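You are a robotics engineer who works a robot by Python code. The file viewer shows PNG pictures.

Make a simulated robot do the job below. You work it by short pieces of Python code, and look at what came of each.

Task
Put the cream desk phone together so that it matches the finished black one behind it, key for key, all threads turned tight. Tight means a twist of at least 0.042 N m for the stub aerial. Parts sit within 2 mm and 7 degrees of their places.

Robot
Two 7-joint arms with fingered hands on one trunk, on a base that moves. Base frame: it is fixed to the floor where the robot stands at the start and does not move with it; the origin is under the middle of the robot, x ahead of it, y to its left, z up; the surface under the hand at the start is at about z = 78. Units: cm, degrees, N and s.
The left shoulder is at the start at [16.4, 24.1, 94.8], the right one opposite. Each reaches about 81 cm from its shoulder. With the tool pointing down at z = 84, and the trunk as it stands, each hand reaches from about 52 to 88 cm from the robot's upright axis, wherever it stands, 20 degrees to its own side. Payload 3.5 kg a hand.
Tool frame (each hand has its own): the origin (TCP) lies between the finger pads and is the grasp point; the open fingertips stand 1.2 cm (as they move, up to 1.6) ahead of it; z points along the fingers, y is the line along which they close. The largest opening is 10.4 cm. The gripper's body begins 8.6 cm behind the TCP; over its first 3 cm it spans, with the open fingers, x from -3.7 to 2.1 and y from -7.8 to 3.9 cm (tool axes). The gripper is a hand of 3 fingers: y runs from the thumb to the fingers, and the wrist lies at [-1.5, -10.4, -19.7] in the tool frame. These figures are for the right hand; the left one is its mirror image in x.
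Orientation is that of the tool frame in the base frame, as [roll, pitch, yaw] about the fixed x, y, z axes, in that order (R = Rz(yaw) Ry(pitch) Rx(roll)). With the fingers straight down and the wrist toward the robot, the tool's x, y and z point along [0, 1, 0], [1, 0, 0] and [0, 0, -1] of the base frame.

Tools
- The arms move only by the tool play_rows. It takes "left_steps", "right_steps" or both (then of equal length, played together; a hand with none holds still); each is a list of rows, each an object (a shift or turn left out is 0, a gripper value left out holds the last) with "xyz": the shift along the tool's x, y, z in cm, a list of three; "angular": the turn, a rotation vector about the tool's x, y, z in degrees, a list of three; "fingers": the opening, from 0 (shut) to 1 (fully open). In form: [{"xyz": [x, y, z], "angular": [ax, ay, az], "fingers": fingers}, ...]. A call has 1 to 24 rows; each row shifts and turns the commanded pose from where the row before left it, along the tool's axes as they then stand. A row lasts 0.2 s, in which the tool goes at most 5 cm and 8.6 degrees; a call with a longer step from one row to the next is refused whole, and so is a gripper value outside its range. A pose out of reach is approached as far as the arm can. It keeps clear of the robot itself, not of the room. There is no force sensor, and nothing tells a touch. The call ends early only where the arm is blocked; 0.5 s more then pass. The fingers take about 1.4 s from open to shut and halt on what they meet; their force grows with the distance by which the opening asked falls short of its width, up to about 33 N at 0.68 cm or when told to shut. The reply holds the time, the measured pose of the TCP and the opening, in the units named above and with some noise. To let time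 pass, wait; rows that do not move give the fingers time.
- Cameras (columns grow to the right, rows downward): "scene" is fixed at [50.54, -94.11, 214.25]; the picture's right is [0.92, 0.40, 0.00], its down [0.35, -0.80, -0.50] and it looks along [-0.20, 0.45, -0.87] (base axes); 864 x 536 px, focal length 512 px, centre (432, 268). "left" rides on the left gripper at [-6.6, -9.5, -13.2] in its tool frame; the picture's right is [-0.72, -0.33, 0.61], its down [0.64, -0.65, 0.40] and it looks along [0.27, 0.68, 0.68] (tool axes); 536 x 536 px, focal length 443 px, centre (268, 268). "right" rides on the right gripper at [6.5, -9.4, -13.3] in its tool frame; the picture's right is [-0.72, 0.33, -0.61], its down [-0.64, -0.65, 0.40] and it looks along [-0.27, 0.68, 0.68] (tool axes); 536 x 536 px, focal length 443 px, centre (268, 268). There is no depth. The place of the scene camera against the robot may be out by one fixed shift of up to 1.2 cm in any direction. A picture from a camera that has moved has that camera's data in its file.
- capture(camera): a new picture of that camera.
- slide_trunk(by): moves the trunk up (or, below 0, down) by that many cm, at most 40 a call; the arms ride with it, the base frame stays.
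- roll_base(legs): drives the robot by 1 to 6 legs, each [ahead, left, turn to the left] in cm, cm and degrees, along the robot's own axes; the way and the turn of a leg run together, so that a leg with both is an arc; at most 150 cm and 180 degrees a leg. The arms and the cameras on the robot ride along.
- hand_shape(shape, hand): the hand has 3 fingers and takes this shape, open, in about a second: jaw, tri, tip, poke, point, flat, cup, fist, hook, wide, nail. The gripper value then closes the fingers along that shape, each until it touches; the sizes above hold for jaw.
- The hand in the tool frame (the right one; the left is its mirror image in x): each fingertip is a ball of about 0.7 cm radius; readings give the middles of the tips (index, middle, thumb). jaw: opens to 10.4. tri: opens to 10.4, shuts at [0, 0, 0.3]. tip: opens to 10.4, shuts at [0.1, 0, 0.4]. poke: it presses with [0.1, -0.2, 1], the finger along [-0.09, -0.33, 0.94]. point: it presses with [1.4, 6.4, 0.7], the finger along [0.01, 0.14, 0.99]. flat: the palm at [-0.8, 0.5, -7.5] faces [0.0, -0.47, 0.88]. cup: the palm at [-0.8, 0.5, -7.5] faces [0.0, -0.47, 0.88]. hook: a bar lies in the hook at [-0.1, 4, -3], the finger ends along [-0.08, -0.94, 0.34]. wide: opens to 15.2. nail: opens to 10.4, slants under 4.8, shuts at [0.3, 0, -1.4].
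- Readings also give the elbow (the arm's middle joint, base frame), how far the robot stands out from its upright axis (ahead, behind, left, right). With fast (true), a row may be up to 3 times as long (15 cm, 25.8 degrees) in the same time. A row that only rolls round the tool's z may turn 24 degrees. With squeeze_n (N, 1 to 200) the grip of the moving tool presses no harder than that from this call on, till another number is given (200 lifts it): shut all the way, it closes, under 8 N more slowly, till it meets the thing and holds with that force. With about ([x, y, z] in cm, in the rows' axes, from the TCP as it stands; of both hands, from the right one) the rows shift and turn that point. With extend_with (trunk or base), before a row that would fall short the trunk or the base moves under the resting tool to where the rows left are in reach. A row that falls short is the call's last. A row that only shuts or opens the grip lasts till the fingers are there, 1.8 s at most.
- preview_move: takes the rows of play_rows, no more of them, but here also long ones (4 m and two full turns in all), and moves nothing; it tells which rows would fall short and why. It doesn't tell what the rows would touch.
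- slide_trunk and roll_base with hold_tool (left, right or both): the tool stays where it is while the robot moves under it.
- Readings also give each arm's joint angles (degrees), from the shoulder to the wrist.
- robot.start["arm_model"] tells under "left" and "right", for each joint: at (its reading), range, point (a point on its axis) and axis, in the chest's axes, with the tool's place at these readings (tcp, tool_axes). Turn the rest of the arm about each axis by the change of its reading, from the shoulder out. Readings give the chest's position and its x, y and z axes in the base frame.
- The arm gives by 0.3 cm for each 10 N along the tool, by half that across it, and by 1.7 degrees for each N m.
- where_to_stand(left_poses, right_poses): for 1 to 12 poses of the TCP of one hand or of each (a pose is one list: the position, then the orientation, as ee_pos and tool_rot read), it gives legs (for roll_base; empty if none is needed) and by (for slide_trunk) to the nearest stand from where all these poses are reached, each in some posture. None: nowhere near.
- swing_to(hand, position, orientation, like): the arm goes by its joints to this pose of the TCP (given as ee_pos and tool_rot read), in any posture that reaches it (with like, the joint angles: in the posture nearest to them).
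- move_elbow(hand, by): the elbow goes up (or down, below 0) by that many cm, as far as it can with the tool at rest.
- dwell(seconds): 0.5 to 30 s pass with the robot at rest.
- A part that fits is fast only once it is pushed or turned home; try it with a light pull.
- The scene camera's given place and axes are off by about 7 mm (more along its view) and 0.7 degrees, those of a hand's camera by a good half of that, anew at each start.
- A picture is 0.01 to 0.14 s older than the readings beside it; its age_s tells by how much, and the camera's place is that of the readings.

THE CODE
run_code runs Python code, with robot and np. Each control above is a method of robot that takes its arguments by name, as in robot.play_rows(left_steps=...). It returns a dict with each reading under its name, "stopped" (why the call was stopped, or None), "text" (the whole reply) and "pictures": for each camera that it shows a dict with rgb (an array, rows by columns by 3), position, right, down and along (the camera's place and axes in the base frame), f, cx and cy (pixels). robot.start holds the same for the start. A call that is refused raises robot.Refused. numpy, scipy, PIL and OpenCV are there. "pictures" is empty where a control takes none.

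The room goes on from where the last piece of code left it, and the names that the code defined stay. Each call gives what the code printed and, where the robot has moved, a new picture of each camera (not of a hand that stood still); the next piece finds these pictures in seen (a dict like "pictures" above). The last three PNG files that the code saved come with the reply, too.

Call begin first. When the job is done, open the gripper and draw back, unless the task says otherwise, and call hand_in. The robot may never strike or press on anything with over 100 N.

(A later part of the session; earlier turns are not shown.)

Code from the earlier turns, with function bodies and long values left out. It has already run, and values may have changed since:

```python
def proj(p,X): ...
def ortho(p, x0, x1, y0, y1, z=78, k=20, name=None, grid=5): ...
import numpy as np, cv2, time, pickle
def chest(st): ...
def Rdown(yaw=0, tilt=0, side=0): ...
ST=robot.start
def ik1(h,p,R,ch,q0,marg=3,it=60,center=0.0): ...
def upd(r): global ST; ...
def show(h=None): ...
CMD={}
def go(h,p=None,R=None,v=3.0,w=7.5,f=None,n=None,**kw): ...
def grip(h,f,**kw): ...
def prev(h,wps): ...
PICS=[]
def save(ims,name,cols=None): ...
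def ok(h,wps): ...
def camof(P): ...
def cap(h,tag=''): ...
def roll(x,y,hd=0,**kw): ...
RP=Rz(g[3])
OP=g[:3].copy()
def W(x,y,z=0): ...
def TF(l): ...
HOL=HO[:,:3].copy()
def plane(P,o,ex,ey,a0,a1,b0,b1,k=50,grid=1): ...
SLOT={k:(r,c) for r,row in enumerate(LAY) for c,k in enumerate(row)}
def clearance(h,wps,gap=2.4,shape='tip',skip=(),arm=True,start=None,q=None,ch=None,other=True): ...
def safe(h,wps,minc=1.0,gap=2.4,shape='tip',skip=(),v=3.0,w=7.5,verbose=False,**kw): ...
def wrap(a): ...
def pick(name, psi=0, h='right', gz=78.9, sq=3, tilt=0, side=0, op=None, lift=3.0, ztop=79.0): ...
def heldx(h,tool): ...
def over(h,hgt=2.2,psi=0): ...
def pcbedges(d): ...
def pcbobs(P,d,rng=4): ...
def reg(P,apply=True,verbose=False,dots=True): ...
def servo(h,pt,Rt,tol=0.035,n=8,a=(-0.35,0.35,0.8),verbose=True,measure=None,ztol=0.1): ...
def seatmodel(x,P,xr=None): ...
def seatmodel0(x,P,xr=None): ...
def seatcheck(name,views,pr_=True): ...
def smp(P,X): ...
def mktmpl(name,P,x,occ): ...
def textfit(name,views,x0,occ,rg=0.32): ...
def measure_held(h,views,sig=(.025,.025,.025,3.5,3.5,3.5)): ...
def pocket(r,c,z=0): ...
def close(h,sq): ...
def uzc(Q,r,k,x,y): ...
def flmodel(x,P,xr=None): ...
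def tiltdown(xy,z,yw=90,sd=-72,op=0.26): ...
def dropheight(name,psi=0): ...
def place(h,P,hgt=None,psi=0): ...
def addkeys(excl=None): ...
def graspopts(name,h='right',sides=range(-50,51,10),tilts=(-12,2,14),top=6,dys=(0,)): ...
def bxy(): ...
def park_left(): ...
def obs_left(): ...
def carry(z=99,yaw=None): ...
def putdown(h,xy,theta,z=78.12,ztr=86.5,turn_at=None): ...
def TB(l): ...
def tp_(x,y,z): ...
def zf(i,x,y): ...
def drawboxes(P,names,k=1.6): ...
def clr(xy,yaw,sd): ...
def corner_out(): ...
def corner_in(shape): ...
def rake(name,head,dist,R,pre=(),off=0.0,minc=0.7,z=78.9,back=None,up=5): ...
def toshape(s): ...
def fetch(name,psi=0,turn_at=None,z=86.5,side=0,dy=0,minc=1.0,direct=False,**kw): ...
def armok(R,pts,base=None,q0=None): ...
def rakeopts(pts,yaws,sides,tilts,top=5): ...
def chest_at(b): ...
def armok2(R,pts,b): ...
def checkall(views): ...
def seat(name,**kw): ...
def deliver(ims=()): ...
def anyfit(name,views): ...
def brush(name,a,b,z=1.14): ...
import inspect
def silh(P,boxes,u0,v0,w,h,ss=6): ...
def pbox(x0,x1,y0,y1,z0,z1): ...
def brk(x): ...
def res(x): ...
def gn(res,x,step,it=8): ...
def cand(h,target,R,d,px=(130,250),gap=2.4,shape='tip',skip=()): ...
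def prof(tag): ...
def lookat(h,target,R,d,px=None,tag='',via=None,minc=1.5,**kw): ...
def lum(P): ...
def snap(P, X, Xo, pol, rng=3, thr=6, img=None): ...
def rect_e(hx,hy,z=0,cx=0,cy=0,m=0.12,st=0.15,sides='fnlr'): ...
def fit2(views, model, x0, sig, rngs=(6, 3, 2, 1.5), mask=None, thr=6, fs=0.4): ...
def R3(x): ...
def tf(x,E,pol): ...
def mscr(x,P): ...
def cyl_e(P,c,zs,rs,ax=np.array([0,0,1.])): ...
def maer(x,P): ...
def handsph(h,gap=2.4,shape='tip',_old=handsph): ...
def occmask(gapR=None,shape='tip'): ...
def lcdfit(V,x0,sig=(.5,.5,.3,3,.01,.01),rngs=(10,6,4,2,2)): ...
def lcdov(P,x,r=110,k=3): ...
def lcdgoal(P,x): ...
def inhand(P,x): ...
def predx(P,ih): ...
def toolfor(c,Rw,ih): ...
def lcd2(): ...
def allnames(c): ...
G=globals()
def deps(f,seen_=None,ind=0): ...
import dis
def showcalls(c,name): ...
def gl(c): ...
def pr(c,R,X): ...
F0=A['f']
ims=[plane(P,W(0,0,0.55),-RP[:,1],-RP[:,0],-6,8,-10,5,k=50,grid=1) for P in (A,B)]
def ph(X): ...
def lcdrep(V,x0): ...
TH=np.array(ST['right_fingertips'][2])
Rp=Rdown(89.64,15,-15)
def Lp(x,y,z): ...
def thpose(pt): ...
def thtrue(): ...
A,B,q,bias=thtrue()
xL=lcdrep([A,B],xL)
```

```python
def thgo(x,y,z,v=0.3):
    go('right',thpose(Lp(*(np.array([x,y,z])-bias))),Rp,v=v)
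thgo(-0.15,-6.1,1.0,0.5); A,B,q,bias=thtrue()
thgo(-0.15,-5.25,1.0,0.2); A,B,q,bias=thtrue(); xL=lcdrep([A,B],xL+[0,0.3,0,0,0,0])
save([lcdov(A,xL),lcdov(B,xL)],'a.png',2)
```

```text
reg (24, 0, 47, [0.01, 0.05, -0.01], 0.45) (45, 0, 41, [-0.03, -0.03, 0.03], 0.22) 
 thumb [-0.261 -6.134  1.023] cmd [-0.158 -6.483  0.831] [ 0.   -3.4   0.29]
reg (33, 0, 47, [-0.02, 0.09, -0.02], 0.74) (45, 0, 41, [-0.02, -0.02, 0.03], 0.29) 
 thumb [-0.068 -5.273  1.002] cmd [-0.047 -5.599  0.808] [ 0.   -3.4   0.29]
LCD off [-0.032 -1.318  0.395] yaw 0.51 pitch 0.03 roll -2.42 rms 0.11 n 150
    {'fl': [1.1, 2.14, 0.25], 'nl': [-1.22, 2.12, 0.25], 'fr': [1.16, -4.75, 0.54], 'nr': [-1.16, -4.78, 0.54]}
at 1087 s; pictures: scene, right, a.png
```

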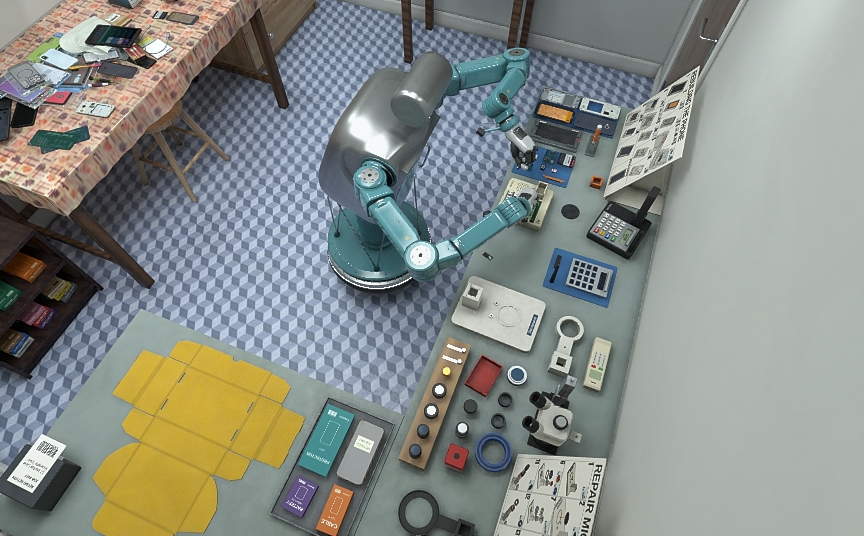

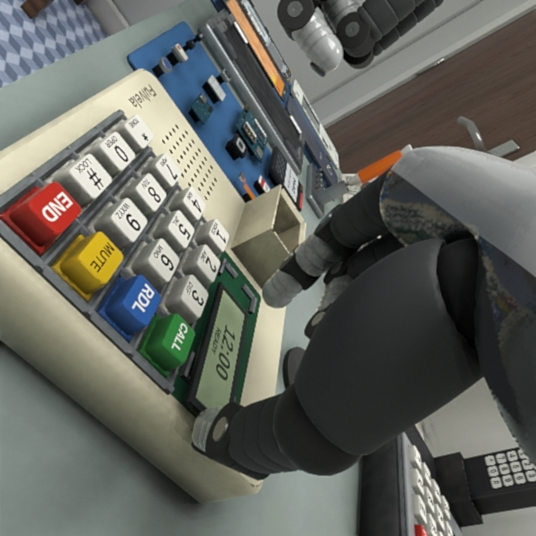

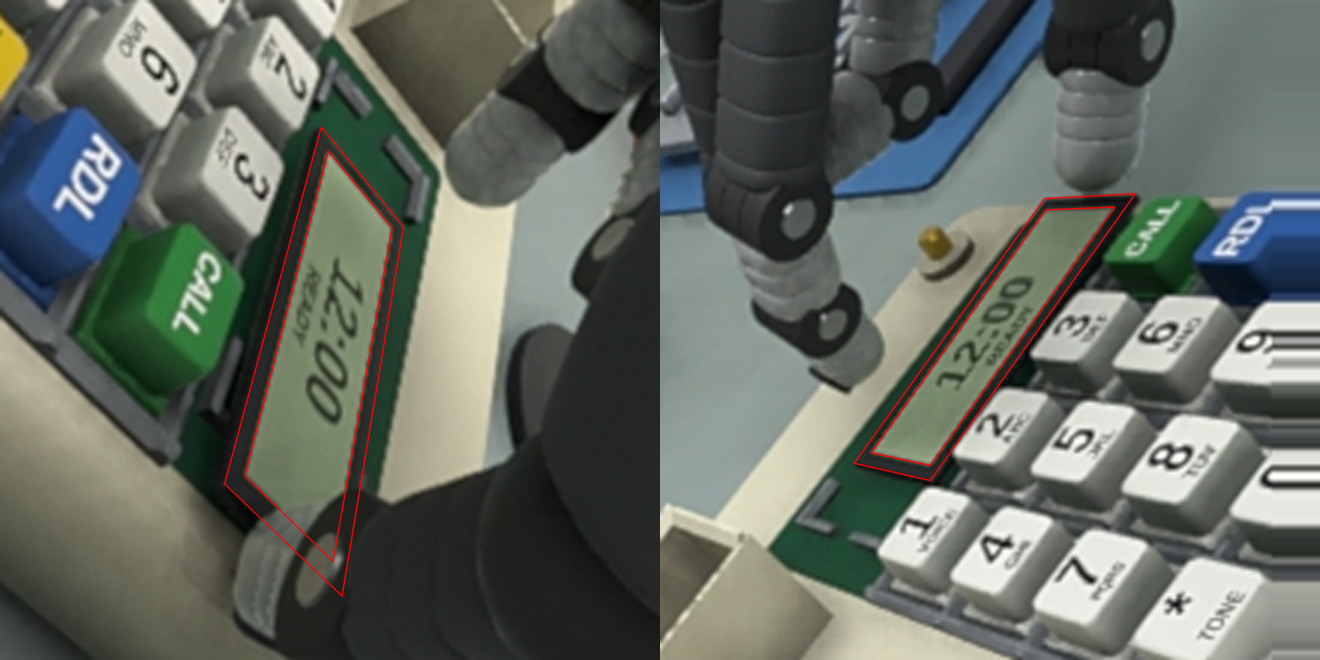

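```python
thgo(-0.2,-5.6,1.0,0.3); thgo(-0.42,-5.6,0.97,0.3); A,B,q,b2=thtrue(); bias=0.5*(bias+b2)
thgo(-0.38,-4.82,0.97,0.15); A,B,q,b2=thtrue(); xL=lcdrep([A,B],xL+[0,0.4,0,0,0,0]); lcdrep([B],xL)
save([lcdov(A,xL),lcdov(B,xL)],'a.png',2)
```

```text
reg (26, 0, 43, [-0.04, 0.08, 0.0], 0.43) (45, 0, 39, [-0.02, -0.02, 0.03], 0.28) 
 thumb [-0.464 -5.571  0.997] cmd [-0.399 -5.926  0.776] [ 0.   -3.4   0.29]
reg (28, 0, 44, [-0.0, 0.09, 0.0], 0.75) (45, 0, 36, [-0.02, -0.02, 0.03], 0.26) 
 thumb [-0.332 -4.854  0.953] cmd [-0.337 -5.16   0.762] [ 0.   -3.4   0.29]
LCD off [ 0.023 -0.893  0.377] yaw 0.69 pitch 0.01 roll -2.16 rms 0.09 n 143
    {'fl': [1.14, 2.57, 0.25], 'nl': [-1.18, 2.54, 0.25], 'fr': [1.22, -4.33, 0.51], 'nr': [-1.1, -4.35, 0.51]}
LCD off [-0.012 -0.876  0.403] yaw 0.90 pitch -0.21 roll -2.01 rms 0.07 n 82
    {'fl': [1.09, 2.59, 0.29], 'nl': [-1.23, 2.55, 0.28], 'fr': [1.2, -4.3, 0.53], 'nr': [-1.12, -4.34, 0.52]}
at 1091 s; pictures: scene, right, a.png
```

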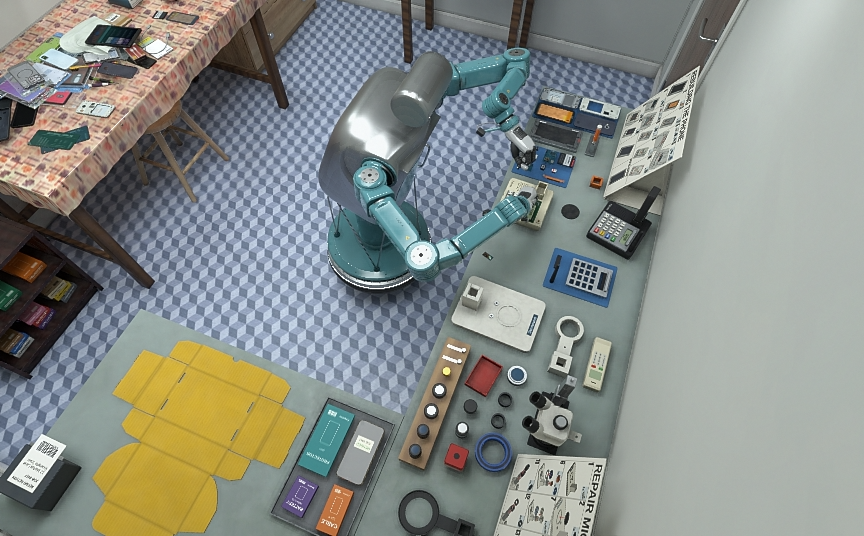

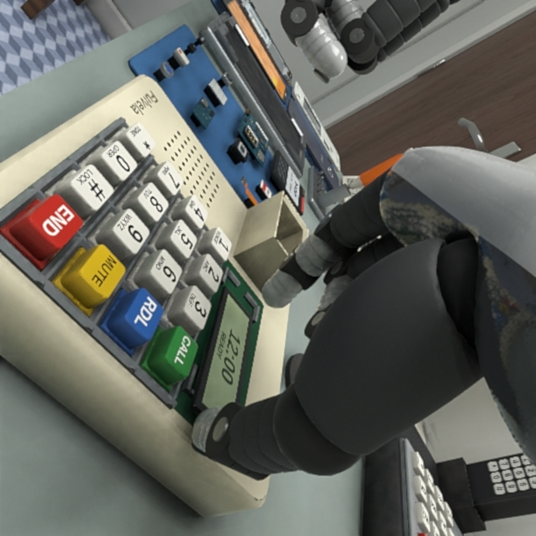

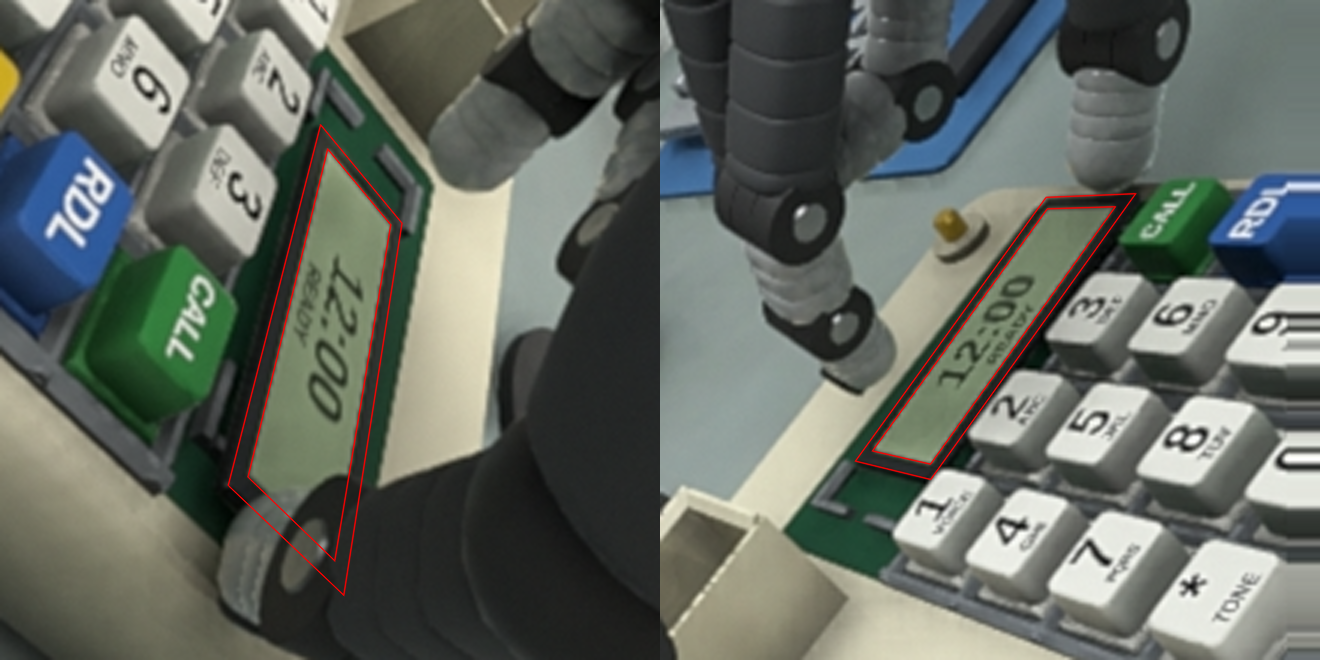

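```python
bias=0.5*(bias+b2)
thgo(-0.39,-4.42,1.0,0.15); A,B,q,b2=thtrue(); xL=lcdrep([A,B],xL+[0,0.4,0,0,0,0])
if (ph(xL[:3])[1]+0.065)>-0.6:
    bias=0.5*(bias+b2); thgo(-0.39,-3.98,1.0,0.12); A,B,q,b2=thtrue(); xL=lcdrep([A,B],xL+[0,0.4,-0.05,0,0,1])
save([lcdov(A,xL),lcdov(B,xL)],'a.png',2)
```

```text
reg (32, 0, 44, [0.03, 0.05, -0.03], 0.65) (45, 0, 38, [-0.02, -0.02, 0.03], 0.25) 
 thumb [-0.396 -4.492  0.959] cmd [-0.37  -4.743  0.801] [ 0.   -3.4   0.29]
LCD off [ 0.012 -0.545  0.376] yaw 0.05 pitch -0.03 roll -2.07 rms 0.08 n 143
    {'fl': [1.17, 2.9, 0.25], 'nl': [-1.15, 2.9, 0.25], 'fr': [1.17, -3.99, 0.5], 'nr': [-1.15, -3.99, 0.5]}
reg (31, 0, 52, [0.02, 0.09, 0.0], 0.66) (45, 0, 45, [-0.02, -0.02, 0.03], 0.27) 
 thumb [-0.367 -3.987  0.965] cmd [-0.367 -4.267  0.821] [ 0.   -3.4   0.29]
LCD off [0.01  0.016 0.235] yaw 0.19 pitch -0.12 roll 0.13 rms 0.09 n 147
    {'fl': [1.16, 3.47, 0.25], 'nl': [-1.16, 3.46, 0.24], 'fr': [1.18, -3.43, 0.23], 'nr': [-1.14, -3.44, 0.22]}
at 1094 s; pictures: scene, right, a.png
```

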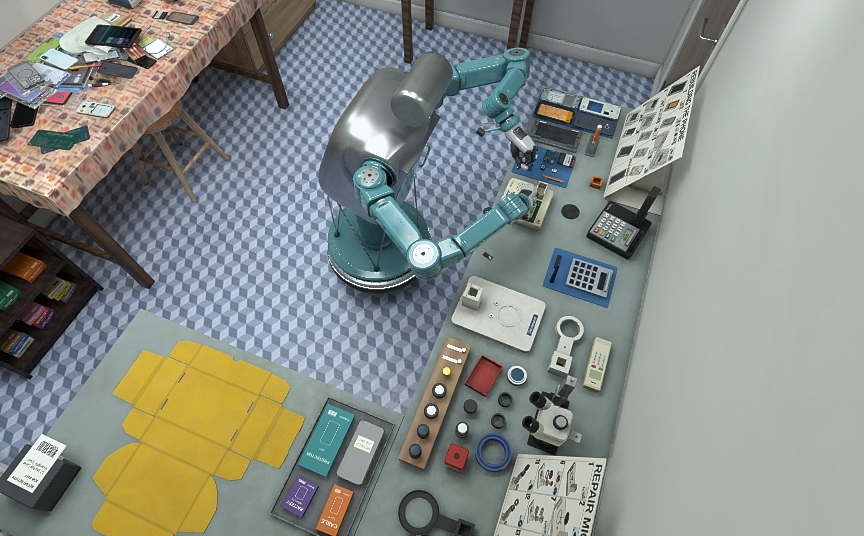

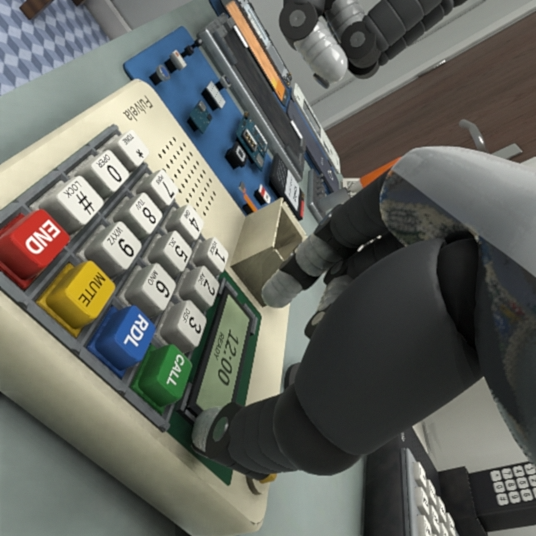

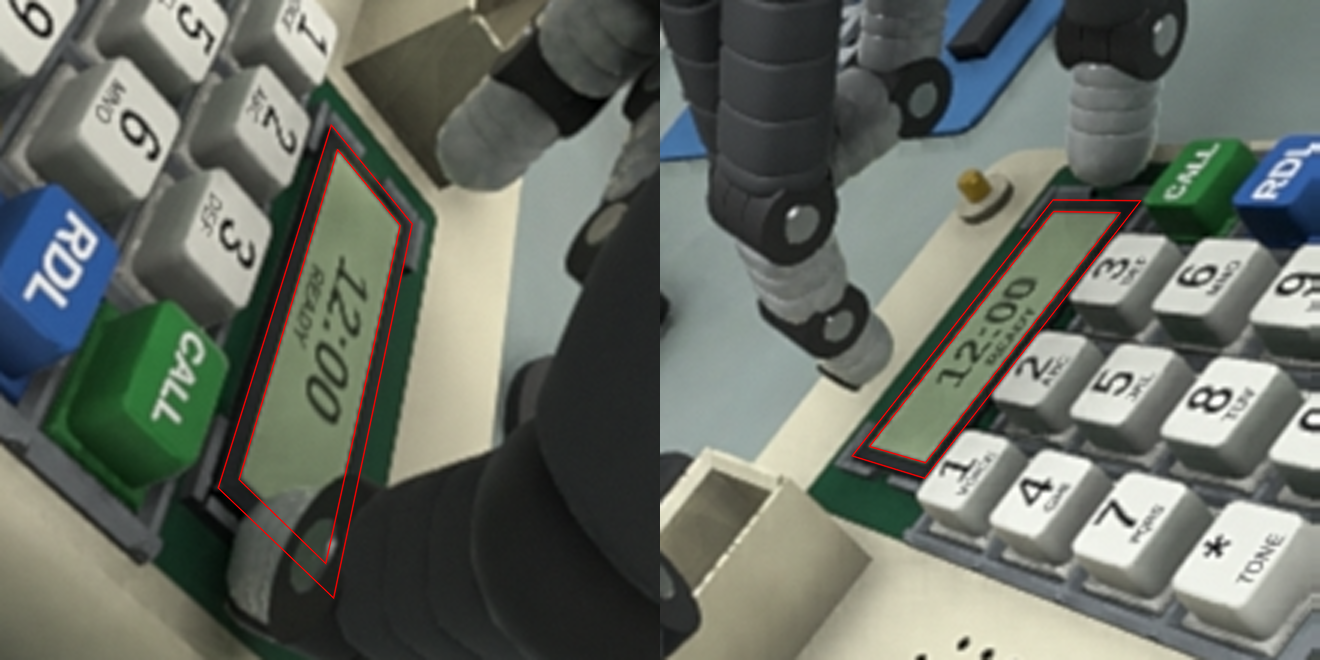

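```python
thgo(-0.39,-4.3,1.3,0.3); thgo(-0.39,-5.5,4.5,1.0)
grip('right',0.1)
A=lookat('right',W(2,0,0.5),Rdown(60,-15,0),25,px=(150,240),tag='top',via=[(CMD['right'][0]+[0,0,4],Rp)]); B=cap('left')
print(reg(A,dots=False),reg(B,dots=False)); xL=lcdrep([A,B],xL)
showcalls(seatcheck.__code__,'g')
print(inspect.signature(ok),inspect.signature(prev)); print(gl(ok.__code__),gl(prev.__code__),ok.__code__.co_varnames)
print({k:v for k,v in ST.items() if 'chest' in k})
save([plane(P,W(0,0,0.6),-RP[:,1],-RP[:,0],-6,6,-10,5,k=55,grid=0) for P in (A,B)],'a.png',2)
```

```text
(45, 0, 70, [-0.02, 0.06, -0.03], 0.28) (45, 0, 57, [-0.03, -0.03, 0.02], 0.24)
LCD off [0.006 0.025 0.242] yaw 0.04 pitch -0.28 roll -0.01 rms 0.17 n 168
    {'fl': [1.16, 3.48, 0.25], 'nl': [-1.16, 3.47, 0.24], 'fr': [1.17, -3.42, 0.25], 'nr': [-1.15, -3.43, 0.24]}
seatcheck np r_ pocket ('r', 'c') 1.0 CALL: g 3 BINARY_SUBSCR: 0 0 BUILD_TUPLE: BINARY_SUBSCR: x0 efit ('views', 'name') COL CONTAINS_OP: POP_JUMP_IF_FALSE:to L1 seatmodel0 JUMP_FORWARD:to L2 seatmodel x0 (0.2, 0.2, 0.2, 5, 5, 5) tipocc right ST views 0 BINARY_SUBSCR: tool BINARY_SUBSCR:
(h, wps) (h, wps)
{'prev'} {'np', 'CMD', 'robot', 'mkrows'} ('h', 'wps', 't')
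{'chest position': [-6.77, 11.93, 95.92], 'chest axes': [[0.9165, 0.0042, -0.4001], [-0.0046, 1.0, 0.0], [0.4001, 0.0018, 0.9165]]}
at 1101 s; pictures: scene, right, a.png
```

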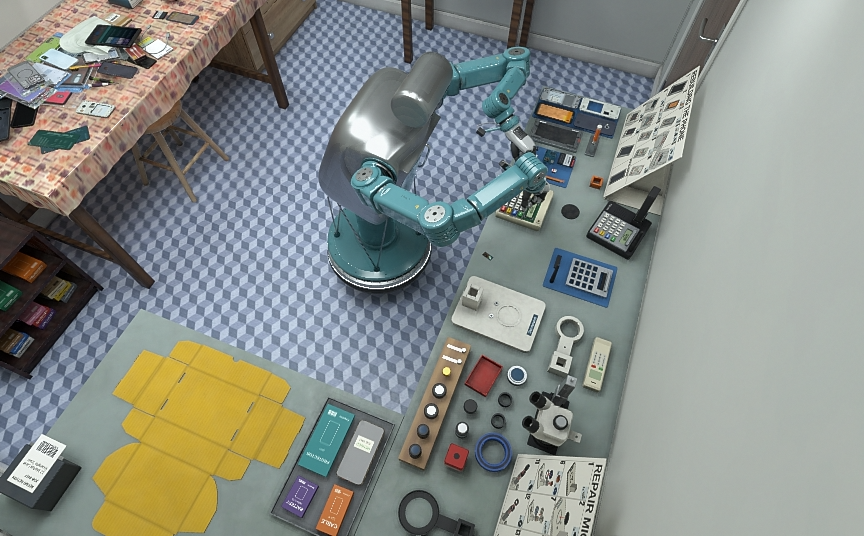

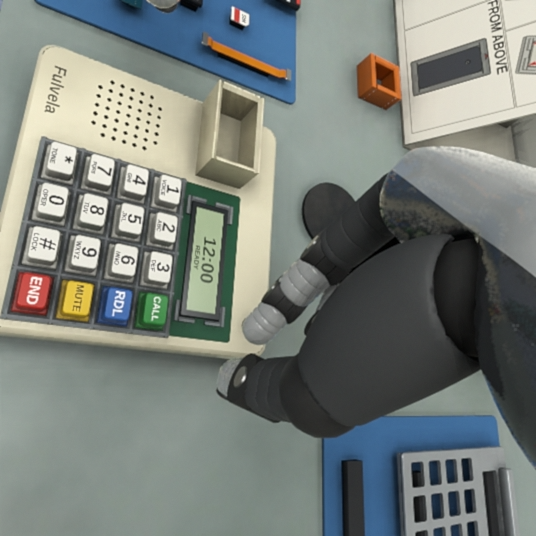

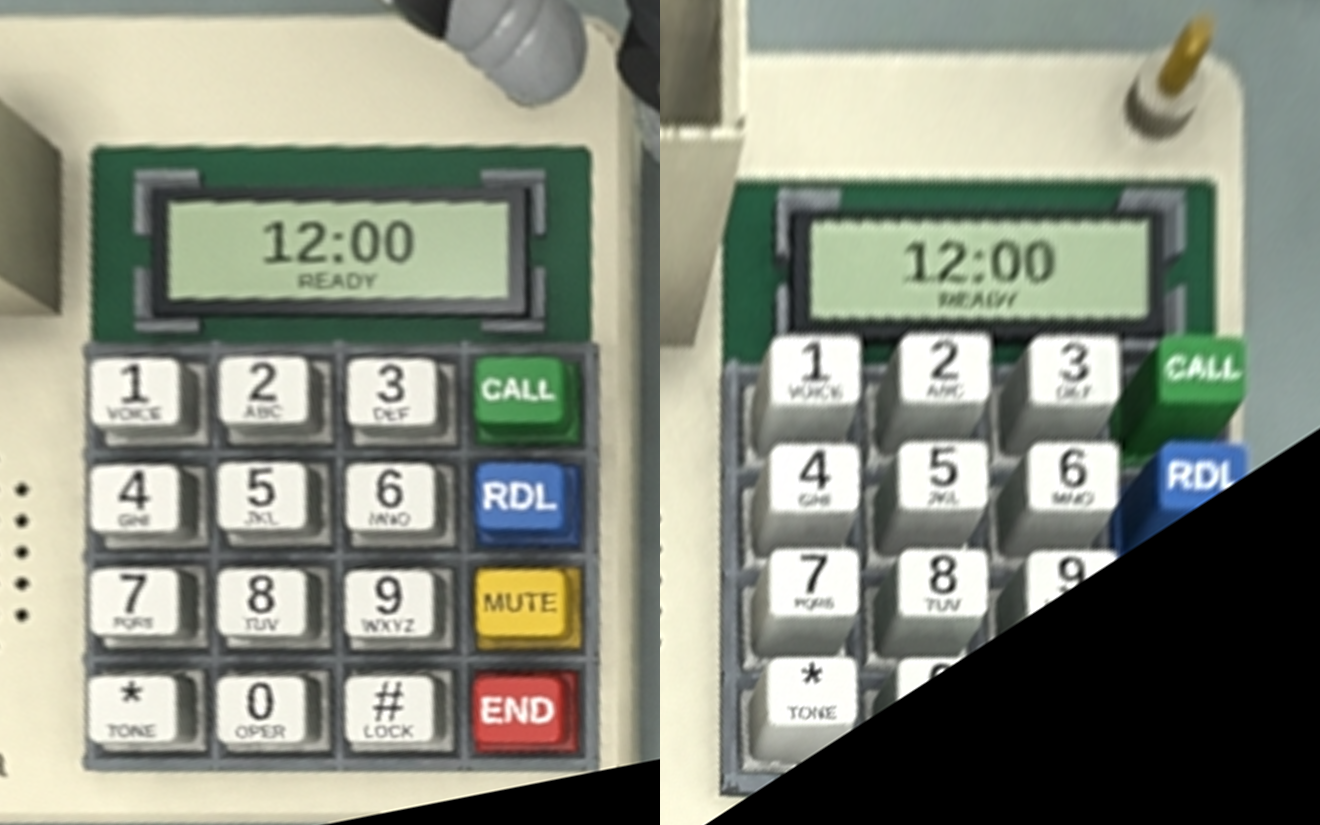

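```python
g=[0,0,0,-0.363]
A2=lookat('right',W(0,0,0.8),Rdown(0,5,0),24,px=(140,250),tag='top'); print(reg(A2,dots=False))
try: checkall([A,A2,B])
except Exception as ex: print('ERR',ex)
KV=[A,A2]
chp=np.array(ST['chest position']); chR=np.array(ST['chest axes'])
showcalls(clearance.__code__,'ik1')
import re
ins=list(dis.get_instructions(clearance.__code__))
print(' '.join(str(t.argval) for t in ins[:120] if t.opname.startswith(('LOAD','STORE'))))
print([k for k in ST if k not in('pictures','text')])
```

```text
(22, 0, 60, [0.04, 0.07, -0.02], 0.2)
  doubtful: []
clearance ('gap', 'shape') CALL: X arm TO_BOOL: POP_JUMP_IF_FALSE:to L12 ik1 h pp RR ('ch', 'q') 0.5 15 ('marg', 'it') CALL_KW: UNPACK_SEQUENCE: e q np vstack X armsph ('h', 'q') ch CALL: BUILD_LIST: CALL: X sdf X skip CALL:
start CMD h ('p0', 'R0') ('best', 'ch') chest ST ('ch', 'q') np array ST h _joint angles q q h right left right o np vstack world o pose o max 2.4 ST o _finger_gap jaw armsph o ST o _joint angles chest ST OS ST o _shape fist ('OS', 'OS') None None None 3 pose o 0 pose o 1 None None 2 -1.5 OS wps
['stopped', 't', 'left_ee_pos', 'left_tool_rot', 'left_finger_gap', 'left_shape', 'left_fingertips', 'left_joint angles', 'left_elbow', 'right_ee_pos', 'right_tool_rot', 'right_finger_gap', 'right_shape', 'right_fingertips', 'right_joint angles', 'right_elbow', 'trunk travel left (down, up)', 'robot x, y, heading', 'stands out', 'chest position', 'chest axes']
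at 1103 s; pictures: scene, right
```

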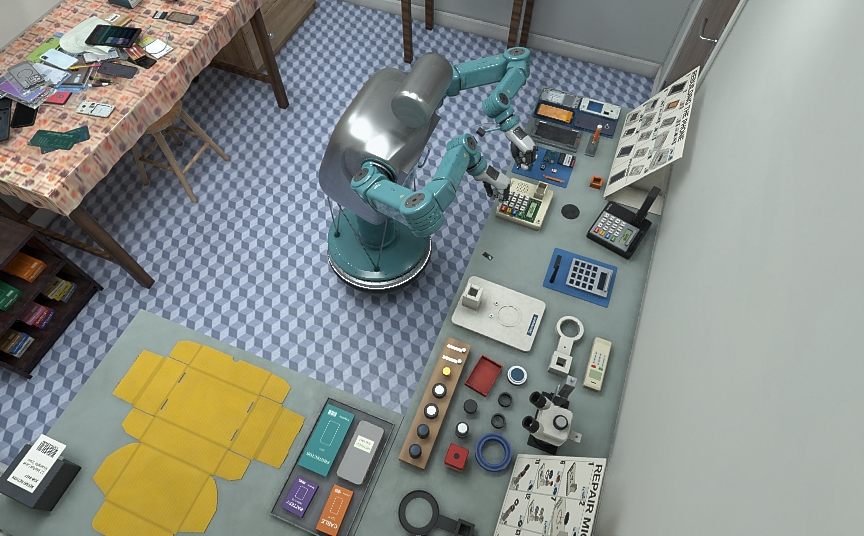

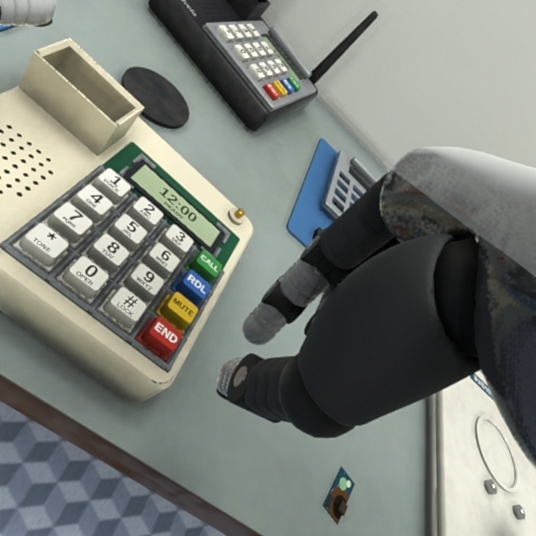

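```python
import io,contextlib
KO={}
for nm in SLOT:
    with contextlib.redirect_stdout(io.StringIO()): o=seatcheck(nm,[A,A2,B])
    xx=o[0] if isinstance(o,tuple) else o
    r_,c_2=SLOT[nm]; KO[nm]=np.r_[(np.array(xx[:3])-pocket(r_,c_2,1.0))@RP,xx[3]+0.363]; print(nm,KO[nm].round(2),end=' | ')
print()
ch0=chest(ST); print(ch0)
def reach(h,poses,b,q0=None):
    off=np.r_[np.array(b)-np.array(ST['robot x, y, heading'][:2]),0]; out=[]
    q=np.array(ST[h+'_joint angles'] if q0 is None else q0)
    for p,R in poses:
        e,q=ik1(h,np.array(p)-off,R,ch0,q,marg=3,it=150); out.append(round(float(np.max(e)),1))
    return out
for b in [(-21,12),(-16,10),(-14,8),(-12,6),(-10,8),(-10,3),(-12,12)]:
    print(b,[reach('right',[([37.3,9.3,82.5],Rdown(y0,0,s)),([37.3,9.3,88],Rdown(y0,0,s)),([50,2,90],Rdown(y0,0,s)),([64.8,-6.6,88],Rdown(y0+2,0,s)),([64.8,-6.6,79.6],Rdown(y0+2,0,s))],b) for y0,s in((90,0),(90,-15),(0,0))])
```

```text
1 [-0.01 -0.03  0.01 -0.22] | 2 [ 0.02 -0.03  0.01  0.06] | 3 [-0.02 -0.02  0.01  0.11] | CALL [ 0.03  0.01 -0.01  0.93] | 4 [-0.01 -0.02 -0.   -0.2 ] | 5 [0.03 0.   0.   0.43] | 6 [ 0.01 -0.    0.01 -0.33] | RDL [ 0.03 -0.01 -0.01 -0.08] | 7 [ 0.04 -0.01 -0.   -0.16] | 8 [ 0.03  0.01 -0.   -0.54] | 9 [ 0.01  0.02 -0.01  0.22] | MUTE [ 0.02 -0.02  0.01  0.11] | * [ 0.02  0.02 -0.01  0.28] | 0 [ 0.01  0.02 -0.    0.64] | # [0.01 0.02 0.   0.08] | END [-0.01  0.03  0.03  0.6 ] | 
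(array([-6.7 , 12.04, 95.95]), array([[ 0.916, -0.005,  0.402],
       [ 0.004,  1.   ,  0.002],
       [-0.402,  0.   ,  0.916]]))
(-21, 12) [[0.0, 0.0, 0.1, 13.0, 14.1], [0.0, 0.0, 0.0, 7.8, 6.9], [0.0, 0.0, 0.0, 3.7, 1.2]]
(-16, 10) [[0.0, 0.0, 0.0, 7.9, 6.9], [0.0, 0.0, 0.0, 7.0, 2.7], [0.0, 0.0, 0.0, 0.0, 0.0]]
(-14, 8) [[0.0, 0.0, 0.0, 9.4, 6.9], [0.0, 0.0, 0.0, 2.0, 1.2], [0.0, 0.0, 0.0, 0.0, 0.0]]
(-12, 6) [[0.0, 0.0, 0.0, 8.4, 7.5], [0.0, 0.0, 0.0, 0.4, 0.0], [0.0, 0.0, 0.0, 0.0, 0.0]]
(-10, 8) [[0.0, 0.0, 0.0, 5.6, 2.2], [0.0, 0.0, 0.0, 0.0, 0.0], [0.0, 0.0, 0.0, 0.0, 0.0]]
(-10, 3) [[0.0, 0.0, 0.0, 4.1, 2.1], [0.0, 0.0, 0.0, 0.0, 0.0], [0.0, 0.0, 0.0, 0.0, 0.0]]
(-12, 12) [[0.0, 0.0, 0.0, 8.7, 5.0], [0.0, 0.0, 0.0, 0.6, 0.0], [0.0, 0.0, 0.0, 0.0, 0.0]]
at 1103 s; pictures: none, as the robot has not moved
```

```python
safe('left',[([38,27,96],Rdown(-40,20,0))]); park_left()
safe('right',[([36,-2,98],Rdown(0,5,0))])
roll(-11,6); show()
F0c=np.array([64.75,-6.6,79.4])
for a,tg,d in [((-30,28,0),[60,-4,79.2],23),((0,-15,0),F0c,26),((-70,25,0),[64,-3,79.2],22),((60,0,0),F0c,26),((90,25,0),[65,-10,79.2],22),((-60,35,0),[62,-3,79.2],22)]:
    p,R,c,az,el,cl=cand('right',np.array(tg),Rdown(*a),d,px=(140,240)); print(a,p.round(1),c.round(1),round(az),round(el),cl,reach('right',[(p,R)],ST['robot x, y, heading'][:2]))
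```

```text
base [-11.03, 6.04, 0.2]
left [33.08, 32.17, 103.9] [170.0, -0.2, 60.0] gap 0.01 q [137.5, 71.7, -51.1, 121.9, 109.9, -93.8, 30.3] elb [14.53, 57.98, 101.25]
right [46.06, -7.62, 98.15] [174.9, 0.3, 90.1] gap 1.2 q [151.0, 39.6, -89.6, 112.4, 85.3, -89.3, 72.9] elb [25.22, -34.75, 110.23]
(-30, 28, 0) [51.6 -6.  81.7] [42.   6.6 88.9] -31 25 [(1.82, 'table', 0), (2.55, 'lcdblk', 10), (3.46, 'aerial2', 19), (3.75, 'aerial', 10)] [0.0]
(0, -15, 0) [ 60.7 -12.5  88.3] [ 54.9  -6.3 103.5] -2 68 [(2.78, 'aerial2', 1), (6.62, 'plate', 10), (6.74, 'aerial', 0), (8.8, 'table', 10)] [3.3]
(-70, 25, 0) [56.6 -0.1 81.6] [57.5 15.4 89.5] -71 28 [(1.4, 'plate', 10), (1.76, 'table', 0), (3.04, 'lcdblk', 10), (4.98, 'black', 6)] [2.0]
(60, 0, 0) [ 66.8 -14.9  87. ] [ 56.6 -20.1 100.1] 59 53 [(5.86, 'plate', 10), (6.39, 'marm', 0), (7.92, 'table', 10), (10.03, 'wall', 25)] [9.3]
(90, 25, 0) [ 71.  -15.3  81.6] [ 64.8 -29.5  89.5] 89 28 [(1.71, 'plate', 10), (1.76, 'table', 0), (2.72, 'marm', 5), (4.56, 'wall', 34)] [18.0]
(-60, 35, 0) [54.  -1.1 80.6] [51.7 15.2 85.9] -61 18 [(0.54, 'table', 0), (1.47, 'lcdblk', 0), (2.33, 'cradle', 34), (2.84, 'plate', 10)] [0.0]
at 1110 s; pictures: scene, right, left
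```

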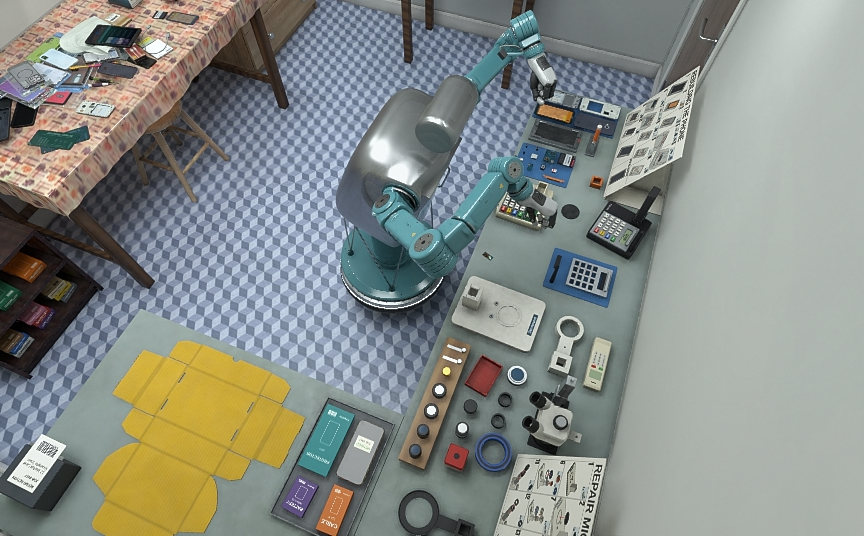

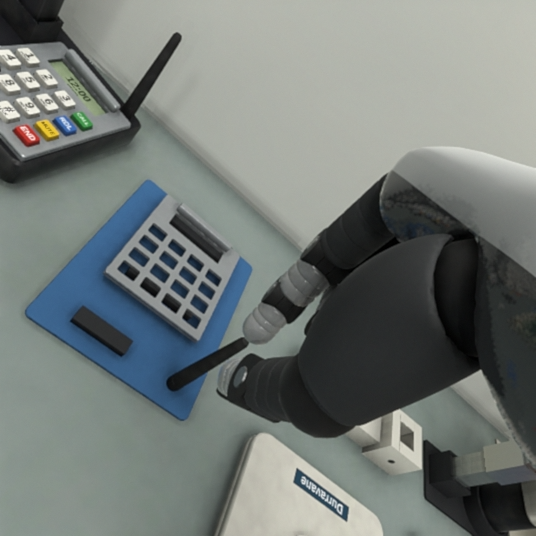

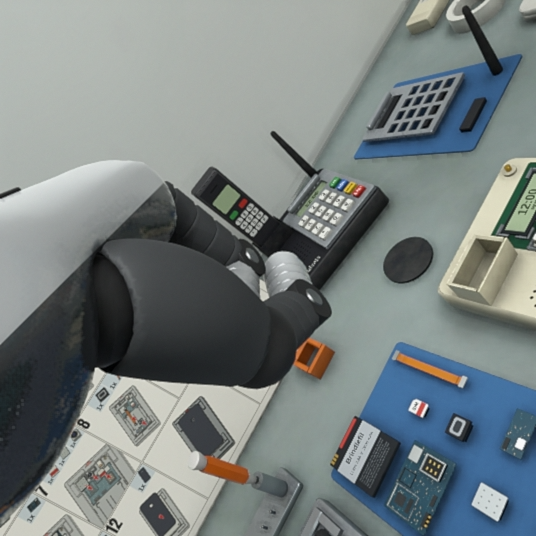

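```python
FV=[]
FV.append(lookat('right',[60,-4,79.2],Rdown(-35,28,0),22,px=(140,240),tag='fp',via=[([49,-3,92],Rdown(-35,28,0))]))
FV.append(lookat('right',[64,-4.5,79.4],Rdown(-50,10,0),23,px=(140,240),tag='fp',via=[([52,-3,88],Rdown(-45,20,0))]))
FV.append(lookat('right',[64.5,-6.3,79.4],Rdown(-15,-6,0),26,px=(140,240),tag='fp',via=[([58,-4,92],Rdown(-25,0,0)),([58.5,-9,92],Rdown(-15,-6,0))]))
save([cv2.resize(P['rgb'][60:430,0:330],None,fx=2.4,fy=2.4,interpolation=cv2.INTER_CUBIC) for P in FV],'a.png',2)
```

```text
Traceback (most recent call last):
  File "code142", line 2, in <module>
    FV.append(lookat('right',[60,-4,79.2],Rdown(-35,28,0),22,px=(140,240),tag='fp',via=[([49,-3,92],Rdown(-35,28,0))]))
              ~~~~~~^^^^^^^^^^^^^^^^^^^^^^^^^^^^^^^^^^^^^^^^^^^^^^^^^^^^^^^^^^^^^^^^^^^^^^^^^^^^^^^^^^^^^^^^^^^^^^^^^^
  File "code121", line 7, in lookat
    safe(h,(via or [])+[(p,R)],minc=minc,**kw); upd(robot.dwell(seconds=0.5)); return cap(h,tag)
    ~~~~^^^^^^^^^^^^^^^^^^^^^^^^^^^^^^^^^^^^^^
RuntimeError: too close [(1.4, 'table', 0), (2.1, 'lcdblk', 0), (3.41, 'aerial2', 19), (3.73, 'aerial', 11)]
at 1110 s; pictures: none, as the robot has not moved
```

```python
FV=[]
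FV.append(lookat('right',[60,-3.5,79.6],Rdown(-35,28,0),22,px=(140,240),tag='fp',via=[([49,-3,92],Rdown(-35,28,0))]))
FV.append(lookat('right',[64,-4.5,79.4],Rdown(-50,10,0),23,px=(140,240),tag='fp',via=[([52,-3,88],Rdown(-45,20,0))]))
FV.append(lookat('right',[64.5,-6.3,79.4],Rdown(-15,-6,0),26,px=(140,240),tag='fp',via=[([58,-4,92],Rdown(-25,0,0)),([58.5,-9,92],Rdown(-15,-6,0))]))
save([cv2.resize(P['rgb'][60:430,0:330],None,fx=2.4,fy=2.4,interpolation=cv2.INTER_CUBIC) for P in FV],'a.png',2)
```

```text
Traceback (most recent call last):
  File "code143", line 4, in <module>
    FV.append(lookat('right',[64.5,-6.3,79.4],Rdown(-15,-6,0),26,px=(140,240),tag='fp',via=[([58,-4,92],Rdown(-25,0,0)),([58.5,-9,92],Rdown(-15,-6,0))]))
              ~~~~~~^^^^^^^^^^^^^^^^^^^^^^^^^^^^^^^^^^^^^^^^^^^^^^^^^^^^^^^^^^^^^^^^^^^^^^^^^^^^^^^^^^^^^^^^^^^^^^^^^^^^^^^^^^^^^^^^^^^^^^^^^^^^^^^^^^^^
  File "code121", line 7, in lookat
    safe(h,(via or [])+[(p,R)],minc=minc,**kw); upd(robot.dwell(seconds=0.5)); return cap(h,tag)
    ~~~~^^^^^^^^^^^^^^^^^^^^^^^^^^^^^^^^^^^^^^
RuntimeError: too close [(0.49, 'aerial2', 1), (4.17, 'plate', 10), (4.77, 'lcdblk', 0), (4.92, 'aerial', 0)]
at 1116 s; pictures: scene, right
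```

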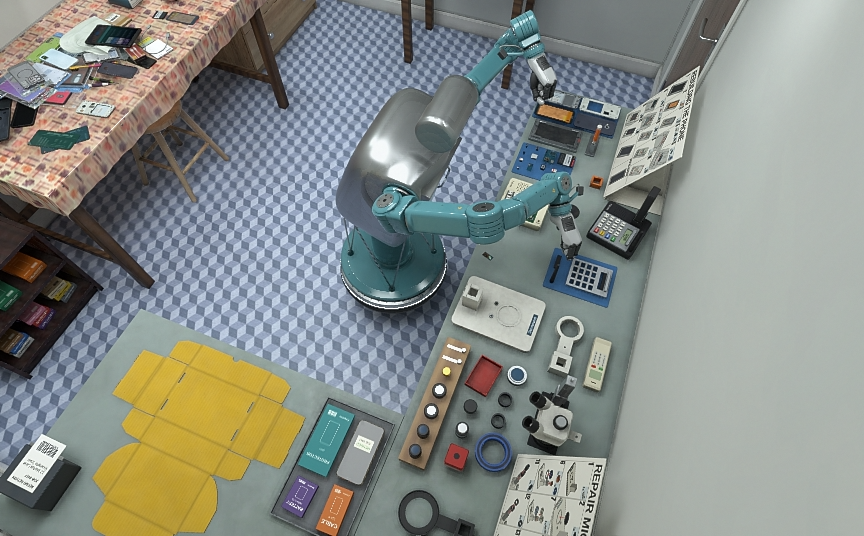

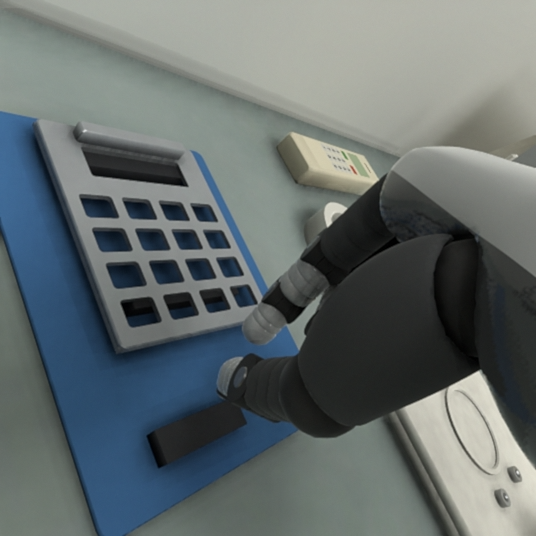

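```python
FV.append(lookat('right',[64.7,-6.3,79.4],Rdown(-40,-10,0),27,px=(150,235),tag='fp',via=[([57,-2,91],Rdown(-45,0,0))],minc=2.5))
save([cv2.resize(P['rgb'][60:430,0:330],None,fx=2.4,fy=2.4,interpolation=cv2.INTER_CUBIC) for P in FV],'a.png',2)
ims=[ortho(P,57,72.5,-13,0,79.5,k=40,grid=1) for P in FV+[PICS[32]]]
save(ims,'b.png',2)
```

```text
at 1118 s; pictures: scene, right, a.png, b.png
```

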